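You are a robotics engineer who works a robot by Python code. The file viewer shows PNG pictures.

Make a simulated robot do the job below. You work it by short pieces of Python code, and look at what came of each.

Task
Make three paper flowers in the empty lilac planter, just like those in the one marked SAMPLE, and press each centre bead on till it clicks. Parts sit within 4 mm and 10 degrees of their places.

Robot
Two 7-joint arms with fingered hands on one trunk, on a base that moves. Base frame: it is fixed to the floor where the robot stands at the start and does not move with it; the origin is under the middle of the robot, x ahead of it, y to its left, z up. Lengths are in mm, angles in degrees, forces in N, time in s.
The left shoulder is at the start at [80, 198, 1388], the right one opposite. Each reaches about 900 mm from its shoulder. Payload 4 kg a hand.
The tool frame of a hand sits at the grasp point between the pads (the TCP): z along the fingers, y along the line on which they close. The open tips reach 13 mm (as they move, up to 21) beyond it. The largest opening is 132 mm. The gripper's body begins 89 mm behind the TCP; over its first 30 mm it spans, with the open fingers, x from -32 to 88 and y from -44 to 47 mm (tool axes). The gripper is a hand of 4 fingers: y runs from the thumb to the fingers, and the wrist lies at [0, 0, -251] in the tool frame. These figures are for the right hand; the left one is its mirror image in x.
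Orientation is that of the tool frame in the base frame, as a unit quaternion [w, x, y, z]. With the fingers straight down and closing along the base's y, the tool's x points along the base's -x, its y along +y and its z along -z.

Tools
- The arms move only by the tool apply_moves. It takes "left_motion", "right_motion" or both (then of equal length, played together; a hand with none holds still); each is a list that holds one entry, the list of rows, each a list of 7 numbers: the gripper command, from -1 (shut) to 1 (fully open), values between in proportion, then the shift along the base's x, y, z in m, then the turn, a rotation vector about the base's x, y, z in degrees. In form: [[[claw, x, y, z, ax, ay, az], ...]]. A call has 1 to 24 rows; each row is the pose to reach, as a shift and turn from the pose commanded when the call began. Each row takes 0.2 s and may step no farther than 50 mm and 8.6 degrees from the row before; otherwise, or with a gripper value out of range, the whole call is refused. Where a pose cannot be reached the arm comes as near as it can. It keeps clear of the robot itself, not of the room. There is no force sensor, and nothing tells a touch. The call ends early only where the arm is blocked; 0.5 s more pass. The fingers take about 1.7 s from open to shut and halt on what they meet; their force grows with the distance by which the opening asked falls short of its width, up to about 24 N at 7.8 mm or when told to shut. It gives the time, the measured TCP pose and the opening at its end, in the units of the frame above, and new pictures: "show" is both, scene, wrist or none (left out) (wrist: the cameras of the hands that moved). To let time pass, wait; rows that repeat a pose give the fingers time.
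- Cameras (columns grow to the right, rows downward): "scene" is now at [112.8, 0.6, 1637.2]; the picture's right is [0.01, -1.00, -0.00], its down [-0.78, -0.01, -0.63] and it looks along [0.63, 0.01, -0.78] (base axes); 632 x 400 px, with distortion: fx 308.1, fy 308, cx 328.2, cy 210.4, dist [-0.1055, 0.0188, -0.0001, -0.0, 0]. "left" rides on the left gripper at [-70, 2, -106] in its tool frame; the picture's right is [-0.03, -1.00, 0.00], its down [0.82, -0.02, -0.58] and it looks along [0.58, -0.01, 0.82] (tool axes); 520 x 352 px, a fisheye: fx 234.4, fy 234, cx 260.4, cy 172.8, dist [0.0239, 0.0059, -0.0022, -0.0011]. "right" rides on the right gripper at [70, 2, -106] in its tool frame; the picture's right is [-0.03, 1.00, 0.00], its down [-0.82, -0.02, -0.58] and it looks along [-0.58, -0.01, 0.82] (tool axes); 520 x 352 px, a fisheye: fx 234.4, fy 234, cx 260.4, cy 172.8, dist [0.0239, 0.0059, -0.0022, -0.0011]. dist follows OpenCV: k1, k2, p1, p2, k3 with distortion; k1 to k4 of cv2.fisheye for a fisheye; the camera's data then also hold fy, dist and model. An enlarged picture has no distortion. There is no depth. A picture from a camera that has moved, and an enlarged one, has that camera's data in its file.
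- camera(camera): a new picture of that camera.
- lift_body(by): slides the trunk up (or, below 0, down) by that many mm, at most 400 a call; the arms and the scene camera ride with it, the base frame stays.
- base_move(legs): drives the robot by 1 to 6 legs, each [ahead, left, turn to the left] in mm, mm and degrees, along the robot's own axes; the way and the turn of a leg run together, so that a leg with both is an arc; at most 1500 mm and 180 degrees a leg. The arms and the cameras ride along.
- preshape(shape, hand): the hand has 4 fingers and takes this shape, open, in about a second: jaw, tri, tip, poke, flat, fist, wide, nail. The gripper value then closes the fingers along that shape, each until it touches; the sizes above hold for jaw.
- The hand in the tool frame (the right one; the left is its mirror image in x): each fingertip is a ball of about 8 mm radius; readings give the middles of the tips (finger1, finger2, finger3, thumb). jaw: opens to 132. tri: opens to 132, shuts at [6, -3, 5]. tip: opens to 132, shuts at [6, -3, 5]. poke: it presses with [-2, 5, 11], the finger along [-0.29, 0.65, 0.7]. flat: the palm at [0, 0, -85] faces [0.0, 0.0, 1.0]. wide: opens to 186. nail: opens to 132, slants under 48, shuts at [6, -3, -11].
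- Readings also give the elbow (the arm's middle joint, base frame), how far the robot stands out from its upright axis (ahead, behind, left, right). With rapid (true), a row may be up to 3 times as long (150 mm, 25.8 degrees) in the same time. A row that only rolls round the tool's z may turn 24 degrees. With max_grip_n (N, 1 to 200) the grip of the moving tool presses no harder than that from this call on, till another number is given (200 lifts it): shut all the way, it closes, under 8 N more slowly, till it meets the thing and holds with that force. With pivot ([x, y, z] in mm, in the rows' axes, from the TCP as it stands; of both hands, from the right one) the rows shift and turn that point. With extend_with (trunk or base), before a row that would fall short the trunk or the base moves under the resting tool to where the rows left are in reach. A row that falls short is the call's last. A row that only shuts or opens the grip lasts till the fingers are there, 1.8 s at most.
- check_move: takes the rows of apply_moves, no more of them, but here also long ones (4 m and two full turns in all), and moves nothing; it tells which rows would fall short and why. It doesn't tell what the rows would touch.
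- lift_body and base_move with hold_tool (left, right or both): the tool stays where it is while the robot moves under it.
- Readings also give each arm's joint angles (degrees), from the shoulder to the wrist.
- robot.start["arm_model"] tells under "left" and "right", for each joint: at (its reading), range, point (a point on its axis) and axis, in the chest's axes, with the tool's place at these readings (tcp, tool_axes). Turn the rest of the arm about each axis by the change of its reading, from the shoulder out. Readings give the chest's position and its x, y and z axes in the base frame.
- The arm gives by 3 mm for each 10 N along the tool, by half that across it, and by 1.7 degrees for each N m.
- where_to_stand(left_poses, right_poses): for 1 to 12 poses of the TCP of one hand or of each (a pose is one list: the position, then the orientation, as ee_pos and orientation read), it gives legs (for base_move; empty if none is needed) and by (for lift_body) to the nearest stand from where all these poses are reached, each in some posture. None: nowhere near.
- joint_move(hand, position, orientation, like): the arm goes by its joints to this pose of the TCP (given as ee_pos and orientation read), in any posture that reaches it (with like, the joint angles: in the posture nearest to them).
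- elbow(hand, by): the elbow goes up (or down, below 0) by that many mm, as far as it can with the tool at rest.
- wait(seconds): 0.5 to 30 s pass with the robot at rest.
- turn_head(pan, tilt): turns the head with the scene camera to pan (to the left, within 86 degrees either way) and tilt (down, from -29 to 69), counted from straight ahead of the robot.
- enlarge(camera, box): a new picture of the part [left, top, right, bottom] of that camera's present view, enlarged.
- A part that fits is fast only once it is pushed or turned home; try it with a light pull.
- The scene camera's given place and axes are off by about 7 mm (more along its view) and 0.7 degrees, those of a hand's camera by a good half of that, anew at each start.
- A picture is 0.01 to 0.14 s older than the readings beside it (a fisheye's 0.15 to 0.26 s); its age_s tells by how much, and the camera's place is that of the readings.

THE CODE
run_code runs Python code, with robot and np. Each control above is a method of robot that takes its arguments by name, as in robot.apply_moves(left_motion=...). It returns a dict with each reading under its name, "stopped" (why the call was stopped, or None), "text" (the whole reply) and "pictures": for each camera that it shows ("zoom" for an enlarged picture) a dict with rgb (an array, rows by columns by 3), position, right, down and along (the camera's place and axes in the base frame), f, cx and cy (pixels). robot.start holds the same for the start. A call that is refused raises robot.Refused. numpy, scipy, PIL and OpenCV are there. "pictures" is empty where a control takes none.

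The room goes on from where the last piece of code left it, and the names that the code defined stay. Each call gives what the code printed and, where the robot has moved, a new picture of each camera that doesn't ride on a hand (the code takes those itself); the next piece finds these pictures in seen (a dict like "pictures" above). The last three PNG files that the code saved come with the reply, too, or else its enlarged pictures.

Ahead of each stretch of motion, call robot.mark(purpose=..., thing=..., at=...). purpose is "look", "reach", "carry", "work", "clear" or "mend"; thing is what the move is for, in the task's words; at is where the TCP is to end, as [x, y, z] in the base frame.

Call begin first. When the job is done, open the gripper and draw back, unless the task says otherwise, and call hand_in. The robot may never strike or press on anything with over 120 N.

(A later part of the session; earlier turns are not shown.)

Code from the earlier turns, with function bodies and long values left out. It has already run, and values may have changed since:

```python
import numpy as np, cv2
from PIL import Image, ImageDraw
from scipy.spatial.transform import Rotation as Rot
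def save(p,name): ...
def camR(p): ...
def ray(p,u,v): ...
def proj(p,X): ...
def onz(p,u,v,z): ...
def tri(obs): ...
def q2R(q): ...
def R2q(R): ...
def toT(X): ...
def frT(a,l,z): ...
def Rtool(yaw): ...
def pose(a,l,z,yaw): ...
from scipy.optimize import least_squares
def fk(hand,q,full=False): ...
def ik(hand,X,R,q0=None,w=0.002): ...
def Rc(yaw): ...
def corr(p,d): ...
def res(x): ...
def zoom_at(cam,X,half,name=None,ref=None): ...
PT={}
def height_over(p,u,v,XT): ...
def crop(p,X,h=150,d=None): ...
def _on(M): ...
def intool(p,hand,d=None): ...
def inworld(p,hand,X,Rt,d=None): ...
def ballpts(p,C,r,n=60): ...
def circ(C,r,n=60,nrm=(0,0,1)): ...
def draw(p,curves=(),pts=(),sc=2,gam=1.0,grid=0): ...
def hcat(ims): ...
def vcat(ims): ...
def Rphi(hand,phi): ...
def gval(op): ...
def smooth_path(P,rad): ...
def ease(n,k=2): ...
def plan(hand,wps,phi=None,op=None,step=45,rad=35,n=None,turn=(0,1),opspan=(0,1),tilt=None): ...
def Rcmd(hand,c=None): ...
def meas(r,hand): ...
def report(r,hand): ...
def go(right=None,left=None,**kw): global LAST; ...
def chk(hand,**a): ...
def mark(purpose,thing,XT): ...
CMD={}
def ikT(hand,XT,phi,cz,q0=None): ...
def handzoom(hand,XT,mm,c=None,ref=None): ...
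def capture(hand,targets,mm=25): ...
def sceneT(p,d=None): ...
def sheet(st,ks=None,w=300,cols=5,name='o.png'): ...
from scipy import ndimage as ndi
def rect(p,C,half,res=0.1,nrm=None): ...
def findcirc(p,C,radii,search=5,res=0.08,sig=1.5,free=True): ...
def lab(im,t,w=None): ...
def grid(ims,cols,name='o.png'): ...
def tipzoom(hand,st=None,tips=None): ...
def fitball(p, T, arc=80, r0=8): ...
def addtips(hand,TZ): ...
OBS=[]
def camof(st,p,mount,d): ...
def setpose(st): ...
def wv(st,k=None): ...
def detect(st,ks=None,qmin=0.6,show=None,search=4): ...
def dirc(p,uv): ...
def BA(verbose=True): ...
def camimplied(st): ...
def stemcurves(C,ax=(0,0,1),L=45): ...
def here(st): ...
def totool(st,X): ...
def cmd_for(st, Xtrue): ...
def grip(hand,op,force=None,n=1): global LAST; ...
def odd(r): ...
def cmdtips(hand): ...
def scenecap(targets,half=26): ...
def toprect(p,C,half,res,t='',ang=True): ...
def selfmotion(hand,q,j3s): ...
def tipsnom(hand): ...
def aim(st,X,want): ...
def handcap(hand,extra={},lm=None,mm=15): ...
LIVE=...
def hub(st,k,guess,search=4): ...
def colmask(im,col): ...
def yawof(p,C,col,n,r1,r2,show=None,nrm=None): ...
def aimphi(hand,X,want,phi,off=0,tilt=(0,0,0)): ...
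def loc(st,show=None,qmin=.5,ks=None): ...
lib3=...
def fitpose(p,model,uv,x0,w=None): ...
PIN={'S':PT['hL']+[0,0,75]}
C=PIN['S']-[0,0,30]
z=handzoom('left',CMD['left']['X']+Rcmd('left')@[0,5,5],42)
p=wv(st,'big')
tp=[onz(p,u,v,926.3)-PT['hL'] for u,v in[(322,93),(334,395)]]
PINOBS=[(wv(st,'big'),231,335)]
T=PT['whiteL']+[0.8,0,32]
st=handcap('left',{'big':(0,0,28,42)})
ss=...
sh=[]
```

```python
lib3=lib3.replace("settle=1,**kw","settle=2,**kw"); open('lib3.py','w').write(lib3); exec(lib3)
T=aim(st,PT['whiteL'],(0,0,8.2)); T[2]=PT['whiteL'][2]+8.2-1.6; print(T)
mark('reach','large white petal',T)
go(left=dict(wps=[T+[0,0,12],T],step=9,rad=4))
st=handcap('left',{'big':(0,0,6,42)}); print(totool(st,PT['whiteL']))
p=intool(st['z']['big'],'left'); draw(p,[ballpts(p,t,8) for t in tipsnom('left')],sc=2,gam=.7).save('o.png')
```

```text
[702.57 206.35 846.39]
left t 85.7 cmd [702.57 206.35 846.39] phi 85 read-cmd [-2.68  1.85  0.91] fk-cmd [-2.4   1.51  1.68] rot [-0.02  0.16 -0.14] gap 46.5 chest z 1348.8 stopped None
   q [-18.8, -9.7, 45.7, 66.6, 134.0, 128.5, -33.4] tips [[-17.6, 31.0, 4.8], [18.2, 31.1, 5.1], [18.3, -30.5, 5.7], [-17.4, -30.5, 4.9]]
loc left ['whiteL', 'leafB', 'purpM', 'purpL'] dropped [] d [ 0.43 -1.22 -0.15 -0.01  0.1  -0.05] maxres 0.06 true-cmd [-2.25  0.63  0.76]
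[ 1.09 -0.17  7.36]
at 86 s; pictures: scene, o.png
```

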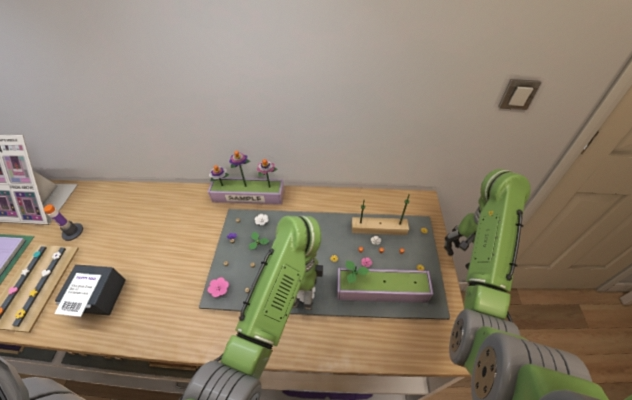

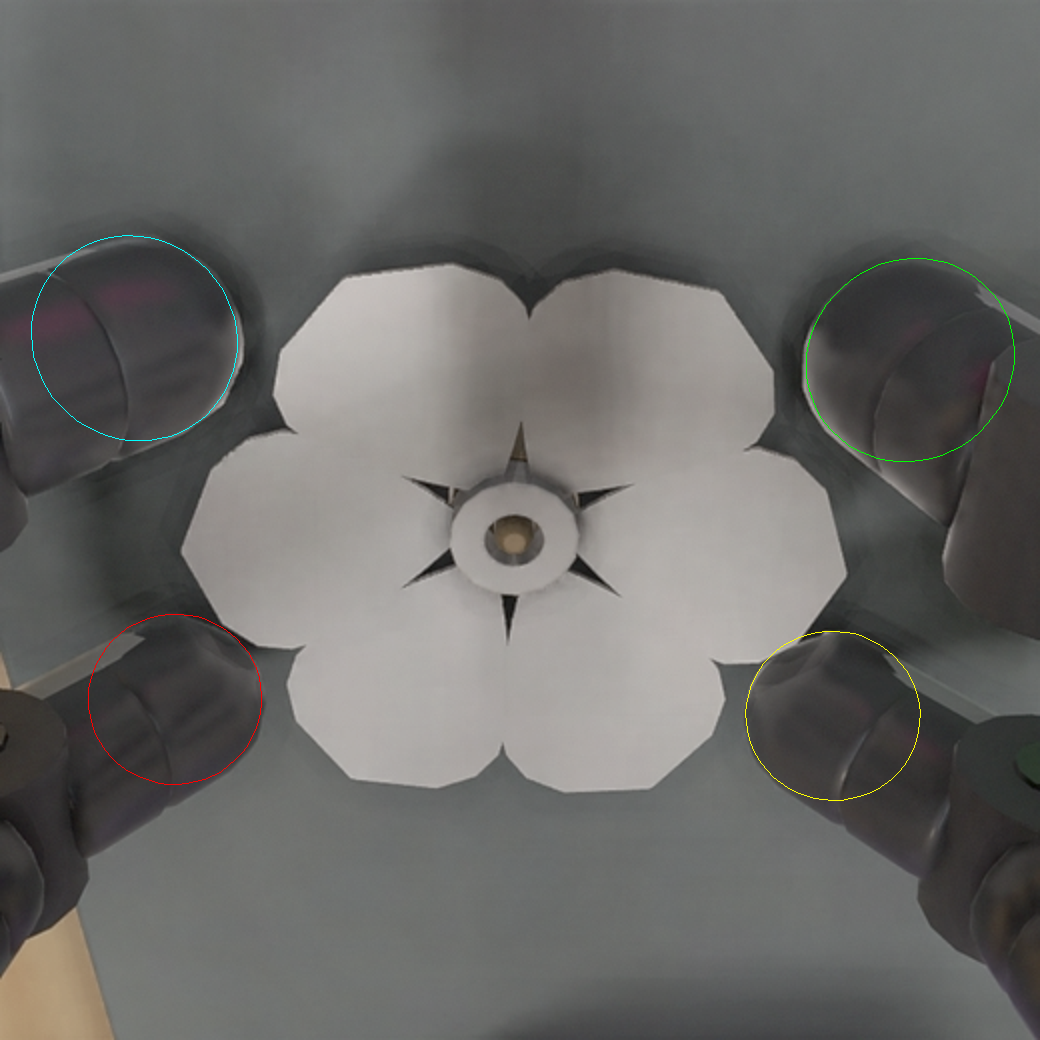

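```python
go(left=dict(wps=[CMD['left']['X']+Rcmd('left')@[1.1,-0.15,-1.4]]),settle=1)
grip('left',0,force=2,n=2)
LIVE.remove('whiteL')
st=handcap('left',{'big':(0,0,6,42)}); print(totool(st,PT['whiteL']))
f=hub(st,'big',(0,0,8))
p=intool(st['z']['big'],'left'); draw(p,sc=2,gam=.7).save('o.png')
```

```text
left t 86.3 cmd [702.63 205.24 847.79] phi 85 read-cmd [-0.75  0.1   1.41] fk-cmd [-3.05  1.48  1.89] rot [ 0.07  0.09 -0.14] gap 46.5 chest z 1348.8 stopped None
   q [-19.0, -9.8, 46.0, 66.6, 133.7, 128.9, -33.6] tips [[-17.6, 31.0, 4.8], [18.2, 31.1, 5.1], [18.3, -30.5, 5.7], [-17.4, -30.5, 4.9]]
left t 87.5 cmd [702.63 205.24 847.79] phi 85 read-cmd [-0.84  0.07  1.51] fk-cmd [-2.22  1.22  2.6 ] rot [ 0.07  0.09 -0.14] gap 37.3 chest z 1348.8 stopped None
   q [-19.0, -9.7, 46.0, 66.6, 133.7, 128.9, -33.6] tips [[-18.6, 25.7, 4.5], [17.8, 24.2, 5.0], [18.2, -26.1, 4.8], [-17.0, -26.8, 4.8]]
loc left ['leafB', 'purpM', 'purpL'] dropped [] d [-0.96  0.37  0.51 -0.02 -0.02 -0.08] maxres 0.05 true-cmd [-1.8   0.45  2.03]
[-0.14  0.46 10.03]
hub [-1.3  -0.26  8.  ] r [2.59 5.63] q 0.89 dz by size 1.8
at 88 s; pictures: scene, o.png
```

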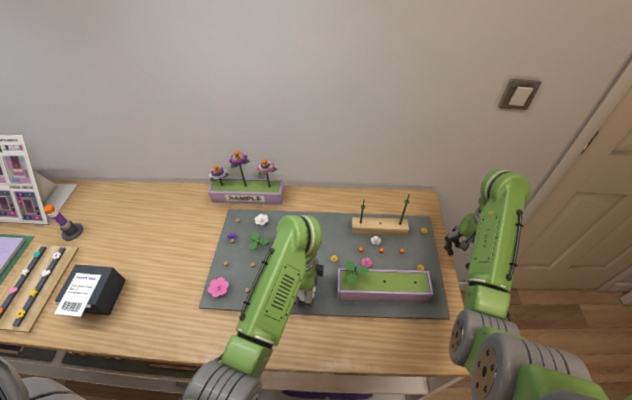

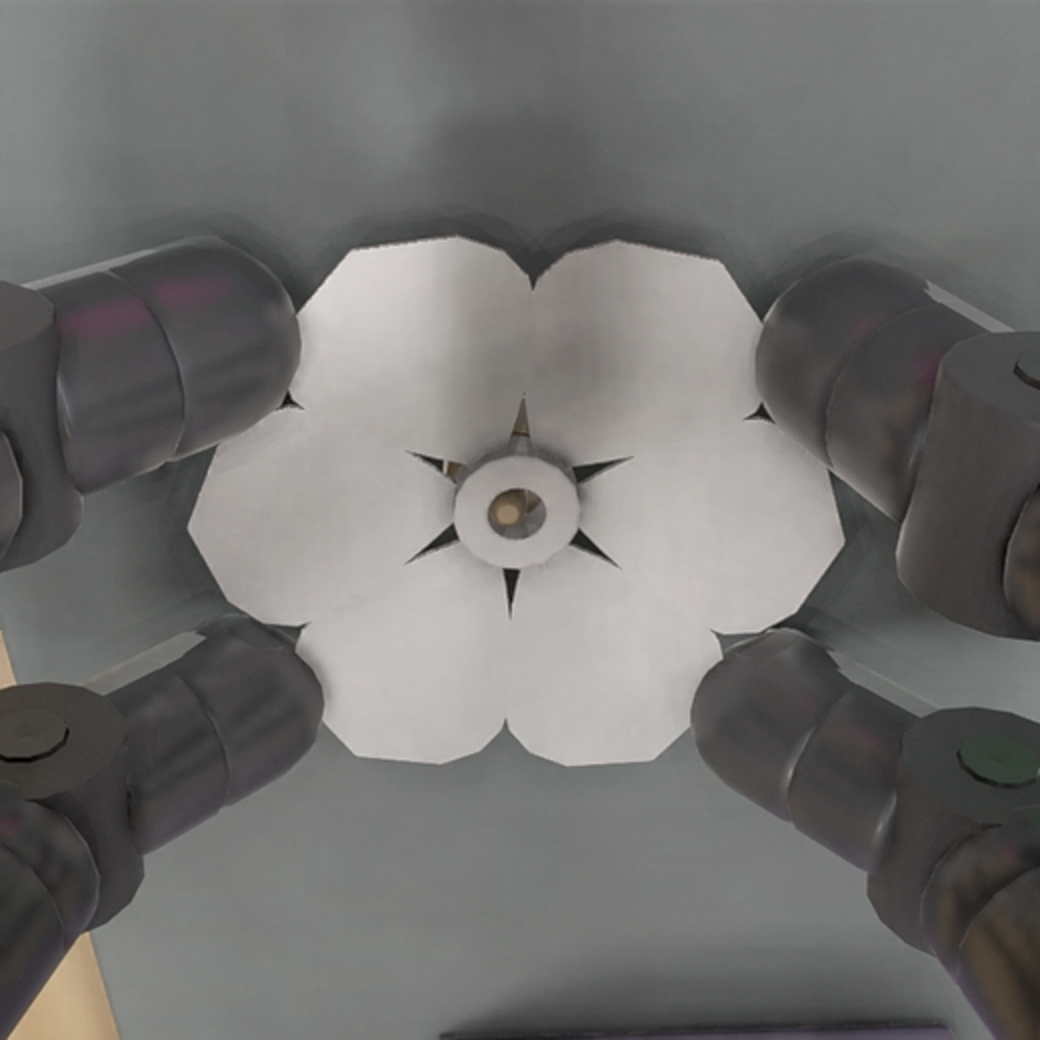

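```python
go(left=dict(wps=[CMD['left']['X']+Rcmd('left')@[0,0.5,2.2]]),settle=2)
st=handcap('left',{'big':(0,0,6,42)}); print(totool(st,PT['whiteL']))
f=hub(st,'big',(0,0,8))
p=intool(st['z']['big'],'left'); draw(p,sc=2,gam=.7).save('o.png')
```

```text
left t 88.4 cmd [702.13 205.29 845.59] phi 85 read-cmd [-0.67  1.5   1.71] fk-cmd [-1.85  1.7   2.8 ] rot [ 0.07  0.09 -0.14] gap 37.5 chest z 1348.8 stopped None
   q [-18.9, -9.6, 45.7, 66.5, 134.0, 128.5, -33.4] tips [[-18.6, 25.7, 4.5], [18.3, 26.4, 5.0], [18.2, -26.1, 4.8], [-17.0, -26.8, 4.8]]
loc left ['leafB', 'purpM', 'purpL'] dropped [] d [-0.3  -0.93  0.84 -0.03 -0.03 -0.1 ] maxres 0.04 true-cmd [-0.97  0.57  2.55]
[0.06 0.78 8.35]
hub [-0.31 -0.11  8.  ] r [2.63 5.71] q 0.92 dz by size 0.1
at 88 s; pictures: scene, o.png
```

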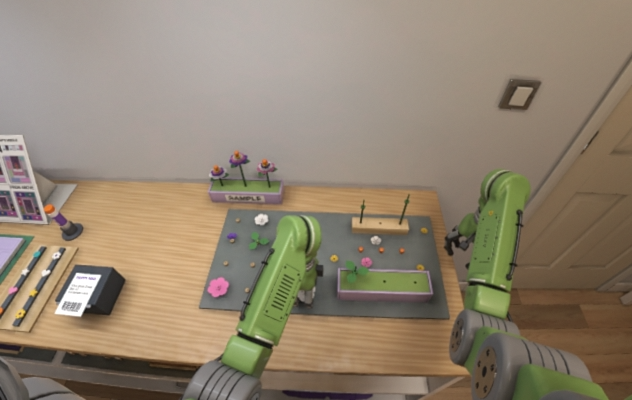

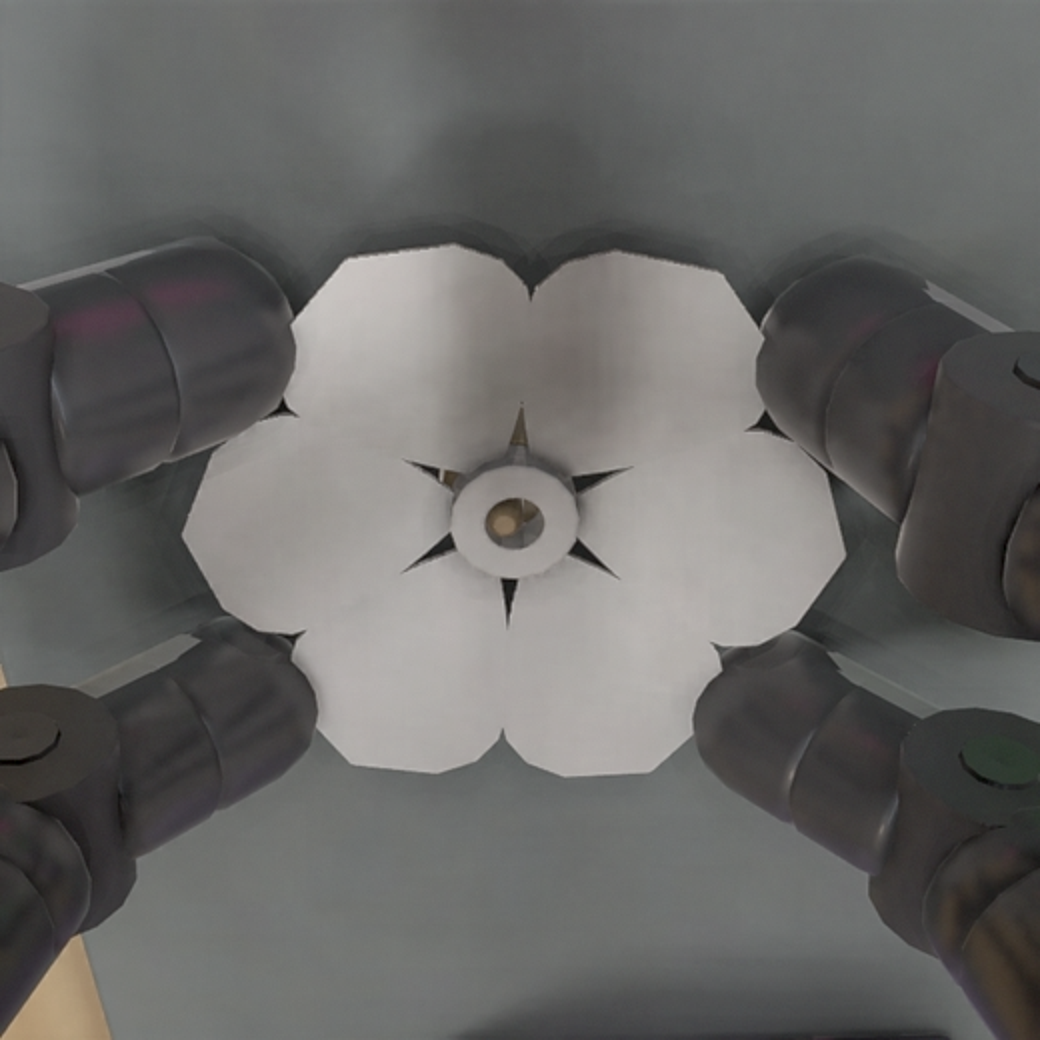

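```python
lib8='''
from scipy.spatial import ConvexHull
PINPROF=[(0,0.9),(2.0,1.95)]
def hullpts(p,circles,n=70):
    uv=np.vstack([proj(p,c) for c in circles]); h=ConvexHull(uv); V=uv[h.vertices]; V=np.vstack([V,V[:1]])
    s=np.r_[0,np.cumsum(np.linalg.norm(np.diff(V,axis=0),axis=1))]; t=np.linspace(0,s[-1],n,endpoint=False)
    P=np.stack([np.interp(t,s,V[:,0]),np.interp(t,s,V[:,1])],1); T=np.roll(P,-1,0)-np.roll(P,1,0); T/=np.linalg.norm(T,axis=1)[:,None]
    return P,np.stack([T[:,1],-T[:,0]],1)
def fitoutline(p,P,N,scale,search=3.0):
    """shift (px) of outline P with normals N that best matches the edges; scale = px per mm"""
    f=np.sqrt(p['rgb'].astype(np.float32)+5); sg=max(0.9,0.12*scale)
    gx=np.stack([ndi.gaussian_filter(f[...,k],sg,order=(0,1)) for k in range(3)],-1); gy=np.stack([ndi.gaussian_filter(f[...,k],sg,order=(1,0)) for k in range(3)],-1)
    def G(Q): 
        return np.linalg.norm(np.stack([ndi.map_coordinates(gx[...,k],[Q[...,1],Q[...,0]],order=1)*N[:,0]+ndi.map_coordinates(gy[...,k],[Q[...,1],Q[...,0]],order=1)*N[:,1] for k in range(3)],-1),axis=-1)
    g=np.arange(-search,search+.01,.15)*scale; D=np.stack(np.meshgrid(g,g),-1).reshape(-1,1,2)
    sc=np.sqrt(G(P[None]+D)).mean(1); d=D[sc.argmax(),0]
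    for w in(.45,.3):
        s=np.linspace(-w,w,19)*scale; g=G(P[None]+d+s[:,None,None]*N[None]); k=g.argmax(0); ok=(k>0)&(k<18)&(g.max(0)>0.25*np.median(g.max(0)))
        so=least_squares(lambda x:np.r_[N[ok]@x[:2]+x[2]-s[k[ok]],x[2]*.5],np.zeros(3),loss='cauchy',f_scale=.1*scale); d=d+so.x[:2]
    return d,float((np.abs(so.fun[:-1])<.15*scale).sum()/len(P)),so.x[2]/scale
def findpin(p,tip,foot,L=10,search=3.0,show=None):
    tip=np.array(tip,float); ax=tip-np.array(foot); ax/=np.linalg.norm(ax)
    cs=[circ(tip-ax*d,r,24,ax) for d,r in PINPROF+[(L,1.95)]]
    P,N=hullpts(p,cs); u0=proj(p,tip); u1=proj(p,tip-ax*L); e=(u1-u0)/np.linalg.norm(u1-u0)
    keep=N@e<0.3; P,N=P[keep],N[keep]
    scale=np.linalg.norm(proj(p,tip+p['right'])-u0)
    d,q,dr=fitoutline(p,P,N,scale,search); uv=u0+d
    if show is not None:
        im=draw(p,pts=[uv],sc=3,gam=.7); D=ImageDraw.Draw(im)
        for x,y in (P+d+.5)*3-.5: D.ellipse([x-1,y-1,x+1,y+1],fill='cyan')
        h=9*scale*3; c=uv*3; show.append(im.crop((c[0]-h,c[1]-h,c[0]+h,c[1]+h)).resize((360,360)))
    X=onz(p,*uv,tip[2]); print('pin',X,'q',round(q,2),'dr',round(dr,2)); return (p,uv[0],uv[1]),X
'''
open('lib8.py','w').write(lib8); exec(lib8)
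mark('carry','large white petal',(720,80,950))
X=CMD['left']['X']; dv=Rcmd('left')@[0,0.6,0]
go(left=dict(wps=[X+dv+[0,0,1.5],X+dv+[0,0,11]],step=3,rad=.5),settle=1)
st=handcap('left',{'big':(0,0,6,42)}); print(totool(st,PT['whiteL']))
f=hub(st,'big',(0,0,8))
SLM=('hM','hR','pinkL','pinkS','whiteS','crownC','crownB','whiteM','leafA','crownA')
def scenepin(key,extra={}):
    return loc(scenecap({'top':np.r_[PIN[key]-[0,0,12],20],**extra,**{k:PT[k] for k in SLM if k in LIVE}}),ks=LIVE)
ss=scenepin('S'); sh=[]
o1,X1=findpin(wv(ss,'top'),PIN['S'],PT['hL'],show=sh)
o2,X2=findpin(PINOBS[0][0],PIN['S'],PT['hL'],show=sh)
print(tri([o1,o2]))
hcat([draw(intool(st['z']['big'],'left'),sc=1,gam=.7)]+sh).save('o.png')
```

```text
left t 89.9 cmd [701.53 205.34 856.59] phi 85 read-cmd [-1.71  1.7   1.11] fk-cmd [-2.11  2.03  1.82] rot [ 0.07  0.09 -0.14] gap 37.8 chest z 1348.8 stopped None
   q [-18.9, -10.4, 47.5, 66.9, 132.5, 130.8, -34.9] tips [[-18.0, 27.0, 4.5], [18.3, 26.4, 5.0], [17.8, -25.1, 4.8], [-17.5, -25.5, 5.0]]
loc left ['leafB', 'purpM', 'purpL'] dropped [] d [-0.01 -1.53 -0.55 -0.03  0.04 -0.09] maxres 0.05 true-cmd [-1.72  0.17  0.56]
[-0.42 -0.56 17.36]
hub [-1.32  0.21  8.  ] r [2.59 5.64] q 0.89 dz by size 1.5
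loc scene ['hM', 'hR', 'crownA', 'pinkS', 'whiteS', 'crownC', 'crownB', 'leafA', 'pinkL', 'whiteM'] dropped [] d [ 0.14  0.06 -0.04 -0.   -0.01  0.01] maxres 0.2
pin [719.82  79.58 952.03] q 1.0 dr 0.0
pin [720.32  79.52 952.03] q 0.92 dr -0.01
(array([720.13,  79.43, 951.6 ]), [0.13, 0.13])
at 90 s; pictures: scene, o.png
```

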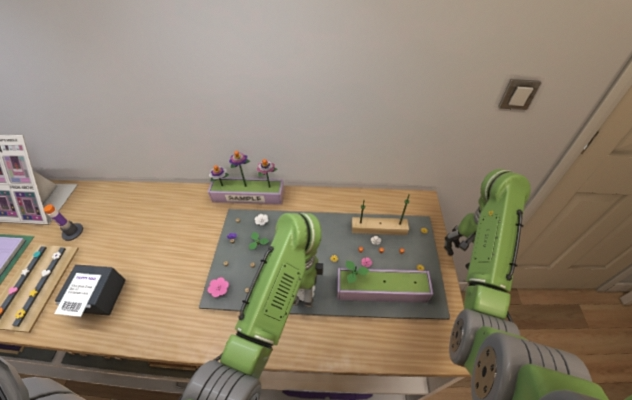

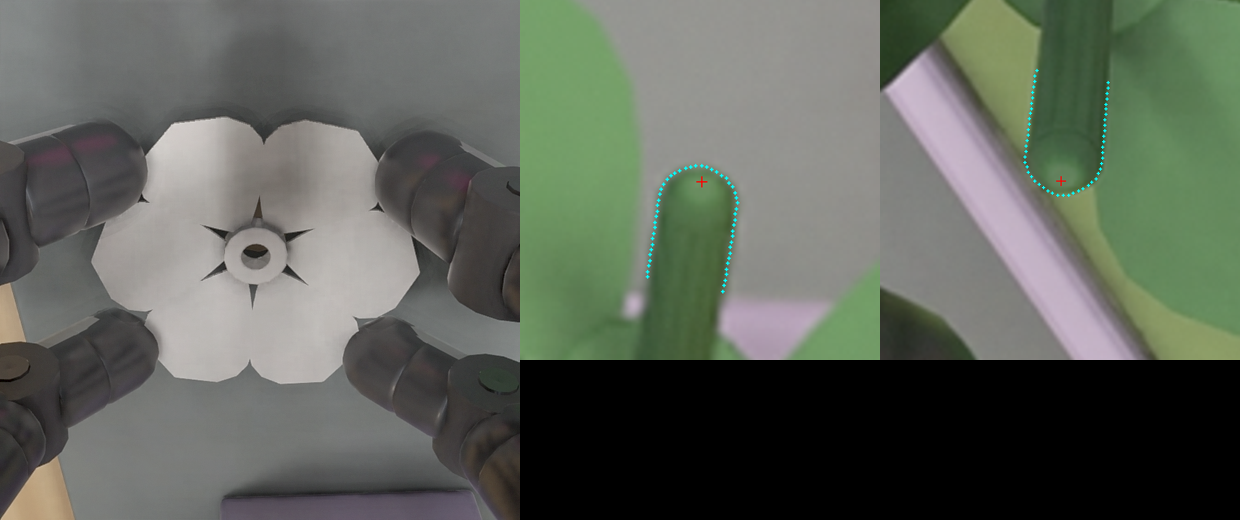

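```python
PIN['S']=np.array([720.1,79.5,951.7])
HB=4.3
def hub2(st,k,guess,search=4,quiet=False):
    """hub top centre in the tool frame, depth from its size"""
    p=intool(st['z'][k],st['hand']); X=np.array(guess,float); o=np.array(p['position'])
    for i in range(3):
        f=findcirc(p,X,[2.6,5.72],search=search if i==0 else 1.5)
        s=(5.72/f['r'][1]*.85+2.63/f['r'][0]*.15); X=o+(f['X']-o)*s
    print('hub',X,'r',f['r'],'q',round(f['q'],2)); return X
H=hub2(st,'big',(0,0,9.5))
T=aimphi('left',PIN['S']+[0,0,4.5],H+[0,0,HB],85,np.array([-0.9,-0.2,1.7])); print(T)
go(left=dict(wps=[(703,200,940),(716,120,T[2]+14),T+[0,0,12],T],step=35,rad=25))
st=handcap('left',{'big':(0,0,6,42),'hub':(0,0,10,14)}); print(totool(st,PIN['S']))
H=hub2(st,'hub',H)
hcat([draw(wv(st,'big'),stemcurves(PIN['S']-[0,0,30]),sc=1,gam=.7),draw(wv(st,'hub'),stemcurves(PIN['S']-[0,0,30]),sc=1,gam=.7)]).save('o.png')
```

```text
hub [-0.57  0.15  9.29] r [2.62 5.72] q 0.85
[721.1   79.12 968.09]
left t 92.4 cmd [721.1   79.12 968.09] phi 85 read-cmd [-0.81 -1.22 -0.99] fk-cmd [-2.01 -0.53  0.58] rot [-0.02  0.16 -0.14] gap 3.7 chest z 1347.3 stopped None
   q [-33.0, 4.5, 60.1, 47.3, 121.5, 146.0, -31.8] tips [[-18.1, 10.4, 6.3], [18.7, 10.0, 6.1], [17.8, -8.8, 6.0], [-18.9, -10.8, 5.2]]
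loc left ['hM', 'hR', 'crownA', 'pinkS', 'whiteS'] dropped [] d [-0.36  0.15  1.04 -0.05 -0.01 -0.07] maxres 0.04 true-cmd [-1.17 -1.08  0.05]
[-1.49 -0.07 16.43]
hub [-1.6   3.41 14.1 ] r [2.61 5.82] q 0.21
at 92 s; pictures: scene, o.png
```

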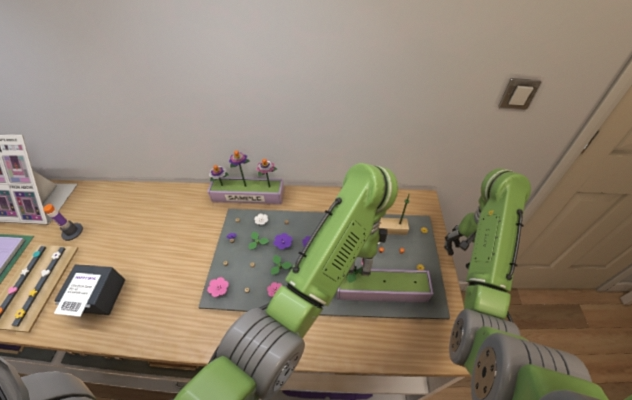

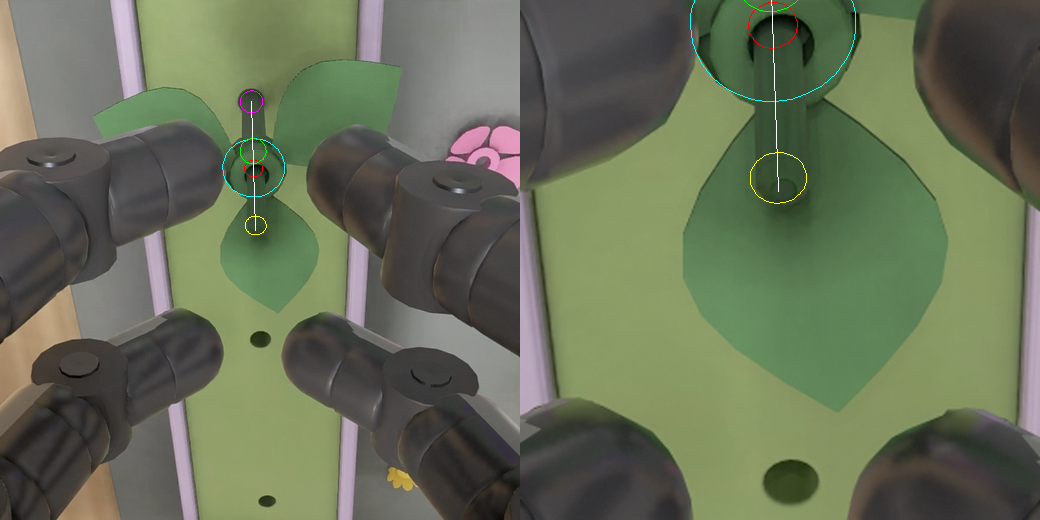

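```python
a=robot.camera(camera='left')['pictures']['left']; b=robot.camera(camera='right')['pictures']['right']
zs=robot.enlarge(camera='scene',box=[230,220,440,350])['pictures']['zoom']
z2=robot.enlarge(camera='left',box=[170,0,350,90])['pictures']['zoom']
vcat([hcat([Image.fromarray(a['rgb']).resize((780,528)),Image.fromarray(b['rgb']).resize((780,528))]),hcat([Image.fromarray(zs['rgb']),Image.fromarray(z2['rgb'])])]).save('o.png')
```

```text
at 92 s; pictures: o.png
```

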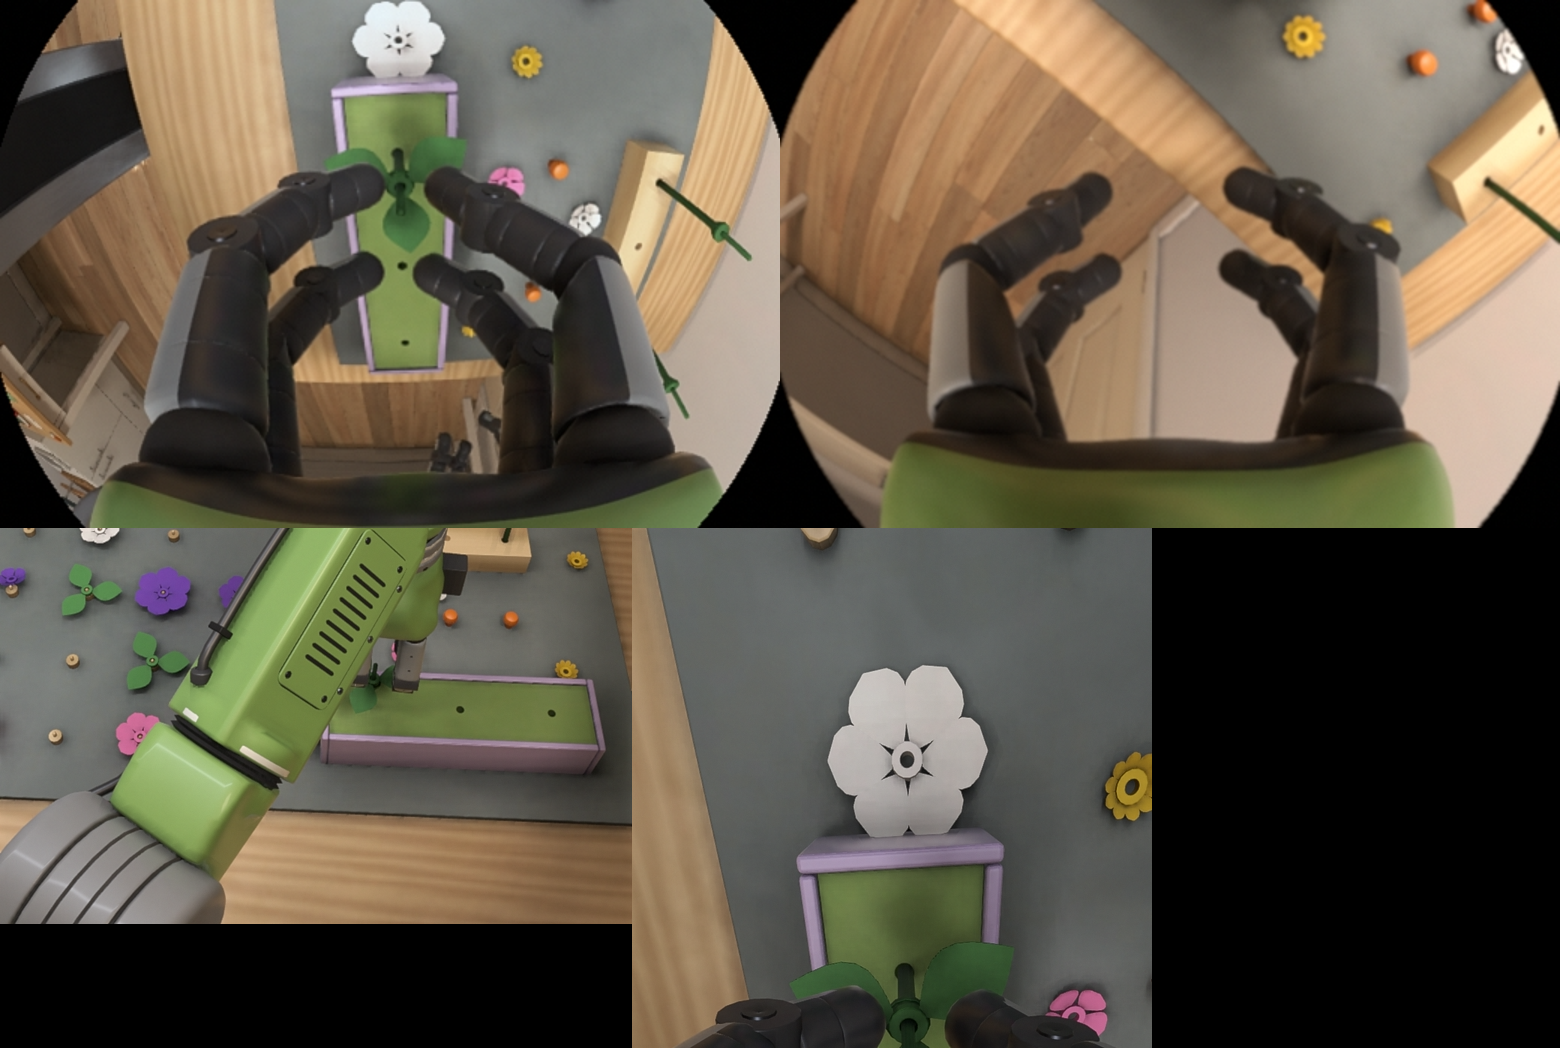

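```python
st['z']['wl']=z2
f=findcirc(wv(st,'wl'),onz(wv(st,'wl'),275,232,831.8),[2.6,5.72]); print(f['X'],f['r'],f['q']); PT['whiteL']=f['X']
OBS[:]=[o for o in OBS if o[1]!='whiteL']
print(yawof(wv(st,'wl'),PT['whiteL']+[0,0,3.5],'white',6,21,30))
mark('mend','large white petal',PT['whiteL']+[0,0,10])
r=robot.preshape(shape='nail',hand='left'); LAST=r; CMD['left']['op']=132; print(r['left_fingertips'],r['left_finger_gap'])
T=PT['whiteL']+[1,8,75]
go(left=dict(wps=[(721,150,972),T],op=46,opspan=(0,.6),step=25,rad=30),max_grip_n=20,settle=4)
st=handcap('left',{'big':(0,0,0,50)})
zs=zoom_at('scene',frT(*CMD['left']['X']),35)
p=intool(st['z']['big'],'left'); hcat([draw(p,[ballpts(p,np.array(t),8) for t in LAST['left_fingertips']],sc=2,gam=.6),draw(zs,sc=1,gam=.7)]).save('o.png')
```

```text
[724.53 144.17 831.8 ] [2.54 5.62] 0.8055555555555556
(np.float64(-0.17850532787487802), np.float64(0.20744522082564054))
[[-18.3, 73.0, 6.7], [17.8, 68.7, 6.9], [17.7, -70.4, 6.8], [-18.5, -71.2, 6.1]] 122.4
left t 95.9 cmd [725.53 152.17 906.8 ] phi 85 read-cmd [-1.55  0.77  1.  ] fk-cmd [-2.13  1.73  2.21] rot [ 0.07  0.09 -0.14] gap 42.7 chest z 1347.3 stopped None
   q [-24.5, -3.7, 55.5, 55.6, 128.5, 136.7, -33.3] tips [[-18.6, 30.3, -11.4], [18.1, 29.7, -11.1], [17.5, -29.8, -11.2], [-18.8, -30.7, -10.6]]
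loc left ['purpM'] dropped [] d [-0.22 -0.39 -0.09 -0.01  0.01 -0.01] maxres 0.0 true-cmd [-1.77  0.38  0.91]
at 96 s; pictures: scene, o.png
```

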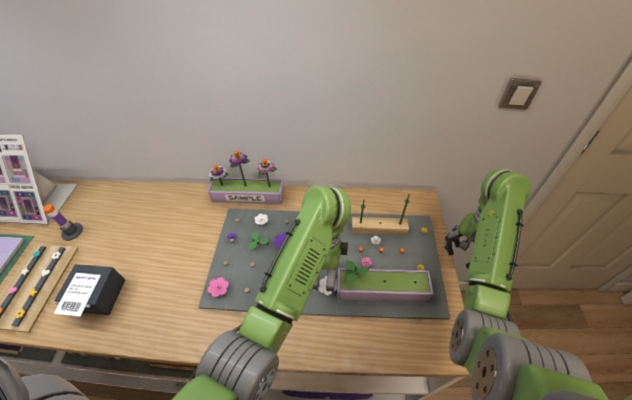

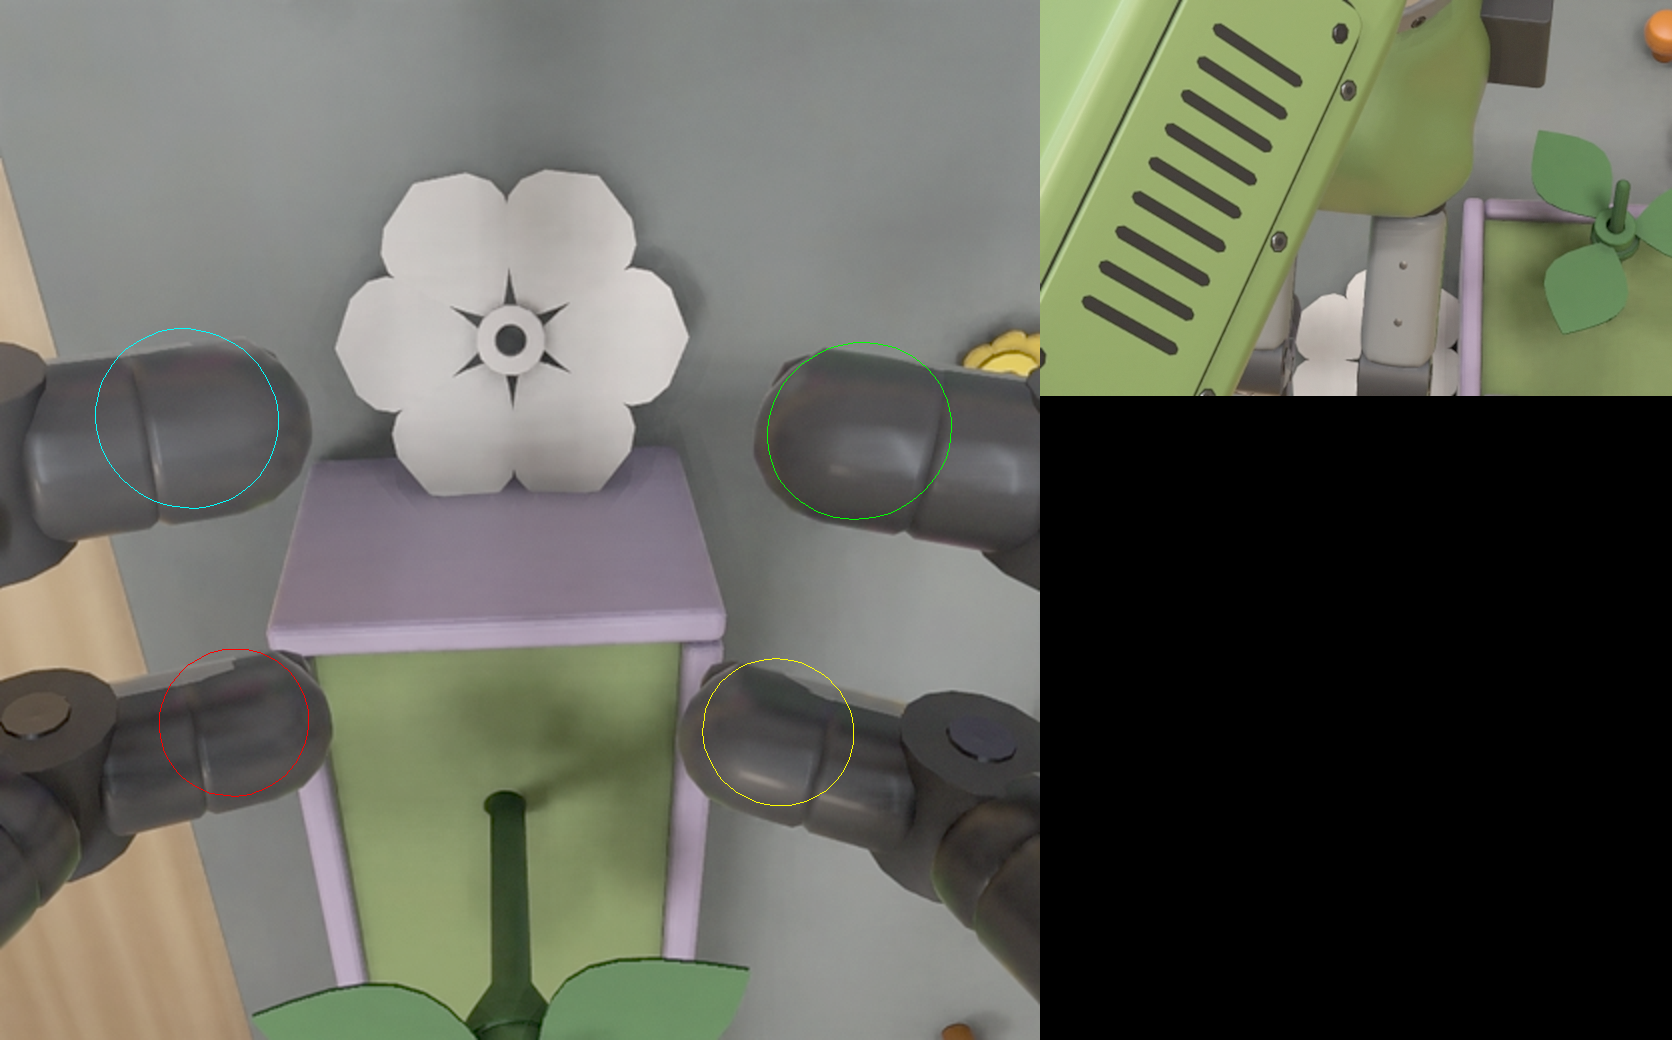

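```python
def fitball2(p,T,ax,arc=75,r0=8):
    o=np.array(p['position']); d=T-o; L=np.linalg.norm(d); d/=L
    ax=np.array(ax,float); a=ax-d*(ax@d); a/=np.linalg.norm(a); b=np.cross(d,a)
    f=ndi.gaussian_filter(np.sqrt(p['rgb'].astype(float)+8),(1.2,1.2,0)); c=np.zeros(2); r=r0; t=np.radians(np.linspace(-arc,arc,41))
    for w in(2.5,1.2,.8):
        s=r+np.linspace(-w,w,61); E=[]
        for an in t:
            P=np.stack([c[0]+s*np.cos(an),c[1]+s*np.sin(an)],1); uv=proj(p,T+P[:,:1]*a+P[:,1:]*b)
            v=np.stack([ndi.map_coordinates(f[...,k],[uv[:,1],uv[:,0]],order=1,mode='nearest') for k in range(3)],1); k=np.linalg.norm(np.gradient(v,axis=0),axis=1).argmax()
            if 0<k<60: E.append(P[k])
        E=np.array(E); so=least_squares(lambda x:np.r_[np.hypot(*(E-x[:2]).T)-x[2],(x[2]-8)*2],np.r_[c,r],loss='cauchy',f_scale=.2); c=so.x[:2]; r=so.x[2]
    C=T+c[0]*a+c[1]*b; C=o+(C-o)*(T[0]-o[0])/(C[0]-o[0]); return C,r
ims=[]
for T,z in tipzoom('left',tips=[(-18,27.7,-12),(18,27.7,-12),(18,-27.7,-12),(-18,-27.7,-12)]):
    p=intool(z,'left'); C,r=fitball2(p,T,(0,-np.sign(T[1]),0)); print(C,r); ims.append(draw(p,[ballpts(p,C,8)],sc=1,gam=.5))
grid(ims,4)
st['z']['whiteL']=handzoom('left',PT['whiteL'],15)
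p=intool(st['z']['big'],'left'); zt=totool(st,PT['whiteL'])[2]; print(zt)
H=hub2(st,'whiteL',totool(st,PT['whiteL']))
for uv in[(318,463),(678,450)]: print('wall foot',onz(p,uv[0]/2,uv[1]/2,zt+4.3))
for uv in[(270,640),(724,622)]: print('wall top',onz(p,uv[0]/2,uv[1]/2,zt+4.3-55))
tipsL=np.array([(336,345),(413,182),(600,176),(689,335),(601,490),(430,494)])/2
mod=[[28.85*np.cos(np.radians(a)),28.85*np.sin(np.radians(a)),-4] for a in(90,150,210,270,330,30)]+[[0,0,0]]
print(fitpose(p,mod,np.vstack([tipsL,[510/2,340/2]]),np.r_[H,0,0,0]))
```

```text
[-18.    26.96 -11.45] 7.654441605957823
[ 18.    27.51 -11.49] 8.51021710809959
[ 18.   -26.49 -11.84] 7.754996794172224
[-18.   -29.83 -10.09] 7.960134264258748
75.90358594269472
hub [ 5.84 -1.52 68.25] r [2.65 5.72] q 0.72
wall foot [35.82 32.46 80.2 ]
wall foot [ 31.1  -33.63  80.2 ]
wall top [34.81 32.73 25.2 ]
wall top [ 29.53 -32.23  25.2 ]
(array([ 8.09, -1.88, 73.94,  2.33, 18.49, -4.02]), np.float64(0.9747964800631053))
at 96 s; pictures: none, as the robot has not moved
```

```python
P_,R_=here(st); Wl=P_+R_@[33,0,80]; Hw=P_+R_@[8.1,-1.9,73.9]; print(Wl,Hw)
off=here(st)[0]-st['c']['X']
T=np.array([Hw[0],Wl[1]+28.6,828.5])-off; print(T)
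go(left=dict(wps=[T+[0,0,55],T+[0,0,22]],phi=89.5,op=48,step=18,rad=5))
st=handcap('left',{'big':(0,0,0,50)})
p=intool(st['z']['big'],'left'); draw(p,[ballpts(p,np.array([x,y,-11.5+22]),8) for x in(-18,18) for y in(-28.5,28.5)],sc=2,gam=.6).save('o.png')
```

```text
[720.72 119.75 827.69] [724.84 144.37 833.8 ]
[726.61 147.96 827.59]
left t 97.4 cmd [726.61 147.96 849.59] phi 89.5 read-cmd [-1.41  0.44  2.91] fk-cmd [-2.32  1.25  3.47] rot [ 0.05  0.25 -0.13] gap 48.2 chest z 1347.3 stopped None
   q [-25.0, -0.1, 44.2, 56.6, 135.9, 125.5, -20.9] tips [[-17.4, 31.0, -10.7], [18.5, 31.0, -10.3], [17.6, -32.0, -11.6], [-17.7, -31.3, -11.9]]
loc left ['purpM', 'pinkS'] dropped [] d [-0.42 -0.3   0.31 -0.05  0.01  0.02] maxres 0.01 true-cmd [-1.84  0.14  3.22]
at 97 s; pictures: scene, o.png
```

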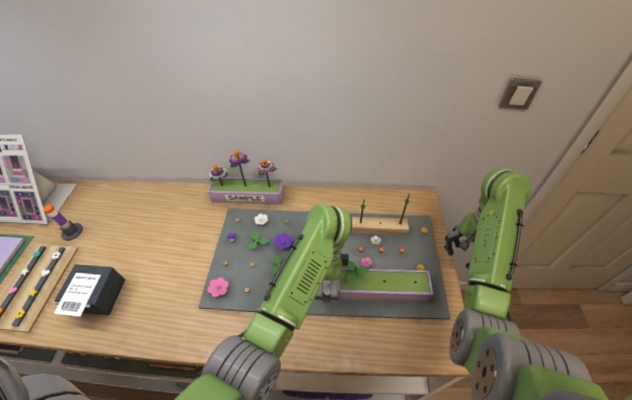

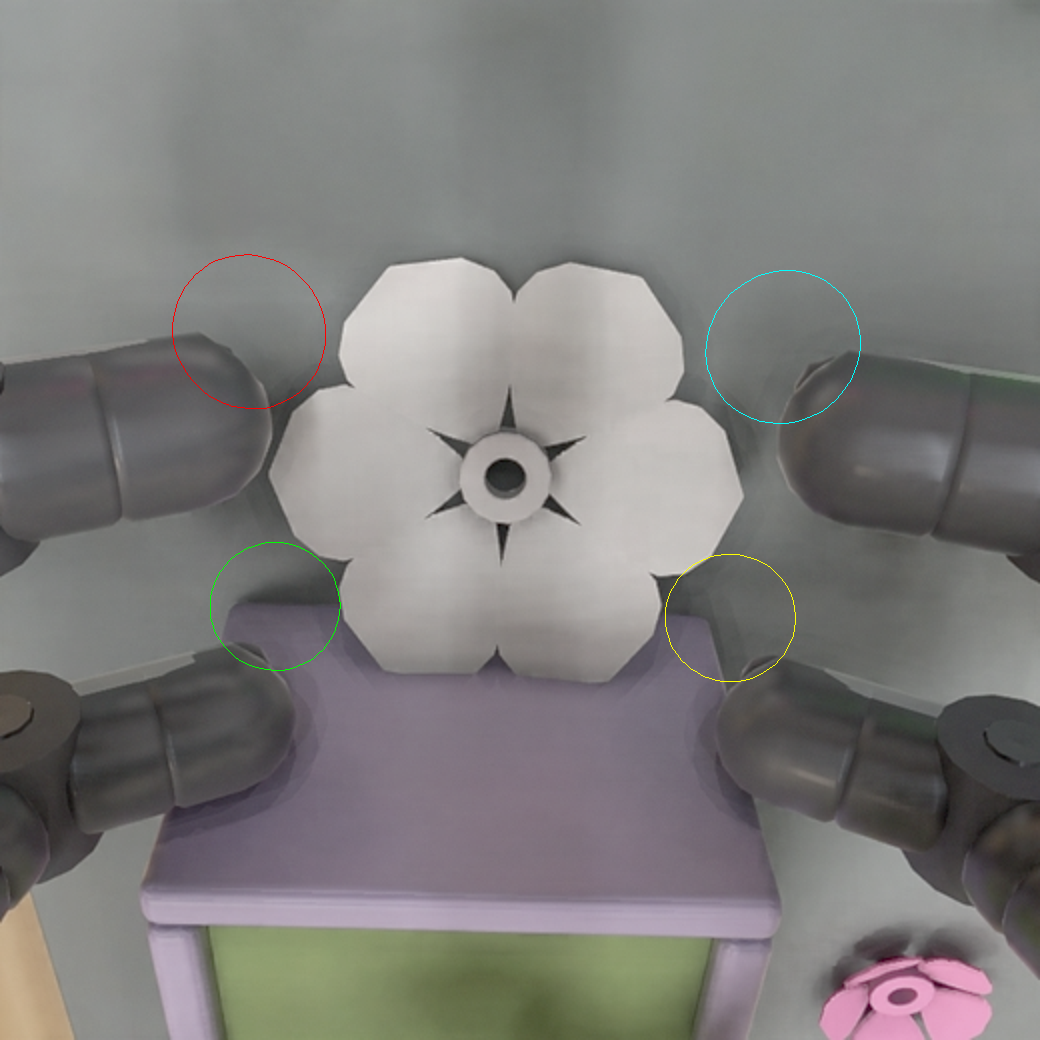

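```python
X=CMD['left']['X']
go(left=dict(wps=[X+[0,0,-23.5],X+[0,14,-23.5]],step=5,rad=1.5))
st=handcap('left',{'big':(0,0,-8,45)})
p=intool(st['z']['big'],'left'); draw(p,sc=2,gam=.6).save('o.png')
```

```text
left t 99.7 cmd [726.61 161.96 826.09] phi 89.5 read-cmd [-1.8   1.64  0.61] fk-cmd [-2.99  2.03  1.31] rot [ 0.05  0.25 -0.19] gap 48.2 chest z 1347.3 stopped None
   q [-23.3, -0.3, 40.9, 56.9, 138.8, 120.6, -19.8] tips [[-17.4, 31.0, -10.7], [18.5, 31.0, -10.3], [17.6, -32.0, -11.6], [-17.7, -31.3, -11.9]]
loc left ['purpM', 'crownA', 'pinkS'] dropped [] d [ 0.1  -0.96  1.09 -0.12  0.01 -0.  ] maxres 0.03 true-cmd [-1.69  0.69  1.7 ]
at 100 s; pictures: scene, o.png
```

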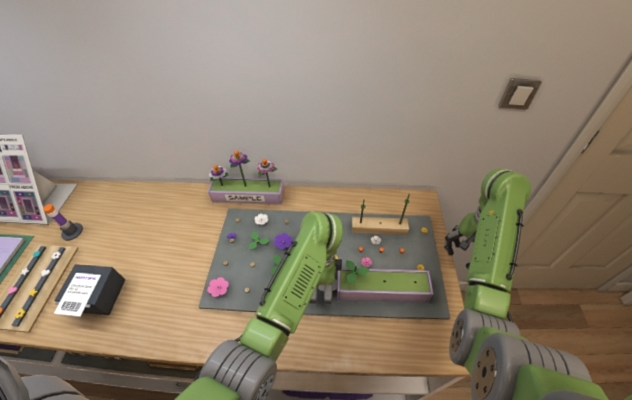

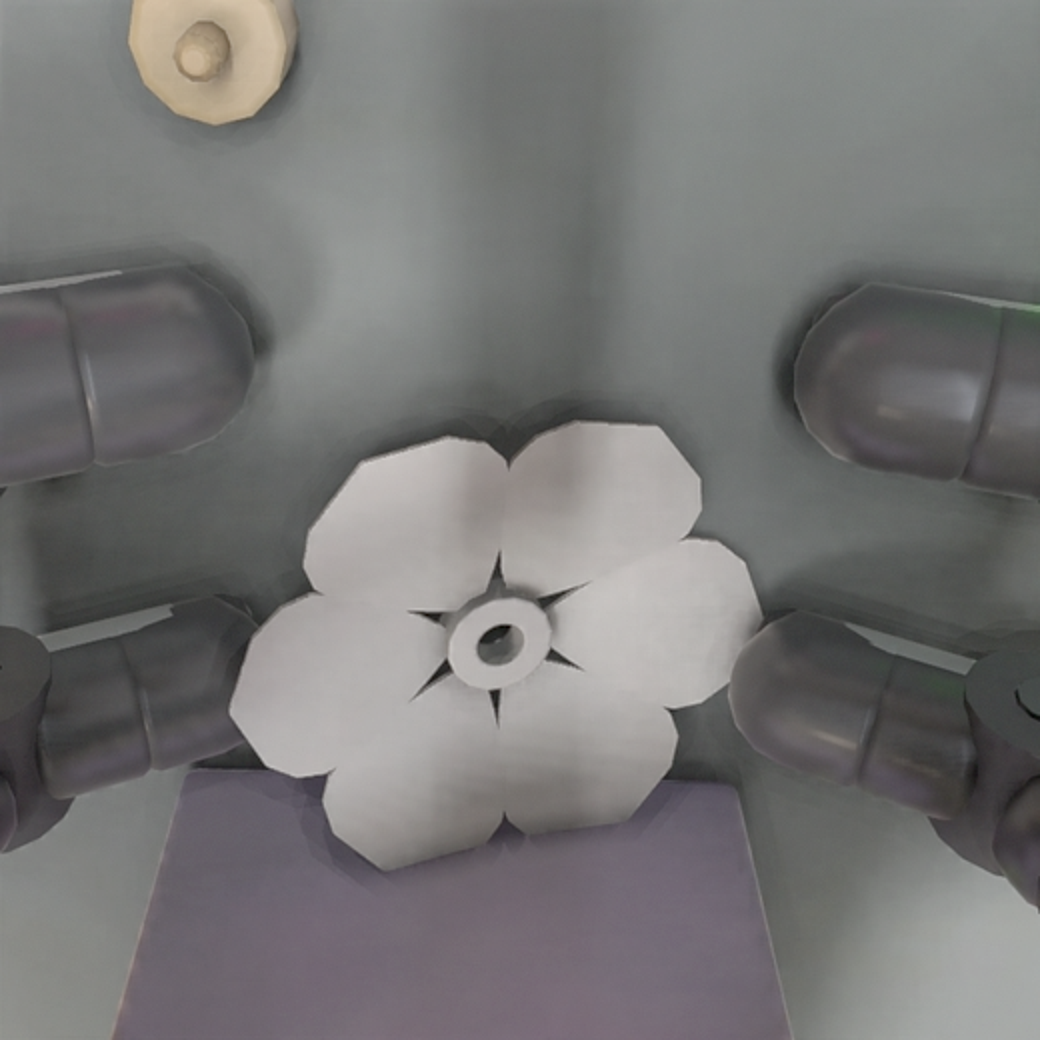

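```python
tipsL=np.array([(230,712),(358,462),(657,426),(763,620),(630,821),(386,870),(499,643)])/2
x,e=fitpose(p,mod,tipsL,[18,0,-8,-15,15,0]); print(x,e)
Rp=Rot.from_rotvec(np.radians(x[3:])); print(Rp.apply(mod)+x[:3]); print('mat z',totool(st,[720,160,827.5])[2],'wall x',totool(st,Wl)[0])
for T,z in tipzoom('left',tips=[(-18,30,-12),(-18,-30,-12)]):
    pp=intool(z,'left'); print(fitball2(pp,T,(0,-np.sign(T[1]),0)))
```

```text
[ 17.09   0.39  -5.42 -15.6    6.18  -1.53] 0.8574268066670356
[[ 16.99  27.1  -17.03]
 [ -8.02  14.23 -10.57]
 [ -8.35 -13.55  -2.79]
 [ 16.31 -28.46  -1.46]
 [ 41.31 -15.59  -7.92]
 [ 41.65  12.19 -15.7 ]
 [ 17.09   0.39  -5.42]]
mat z 0.3094173195856914 wall x 42.94781098584302
(array([-18.  ,  31.23, -10.71]), np.float64(7.98748454161867))
(array([-18.  , -31.89, -10.49]), np.float64(7.994932763525558))
at 100 s; pictures: 805_zoom.png, 806_zoom.png
```

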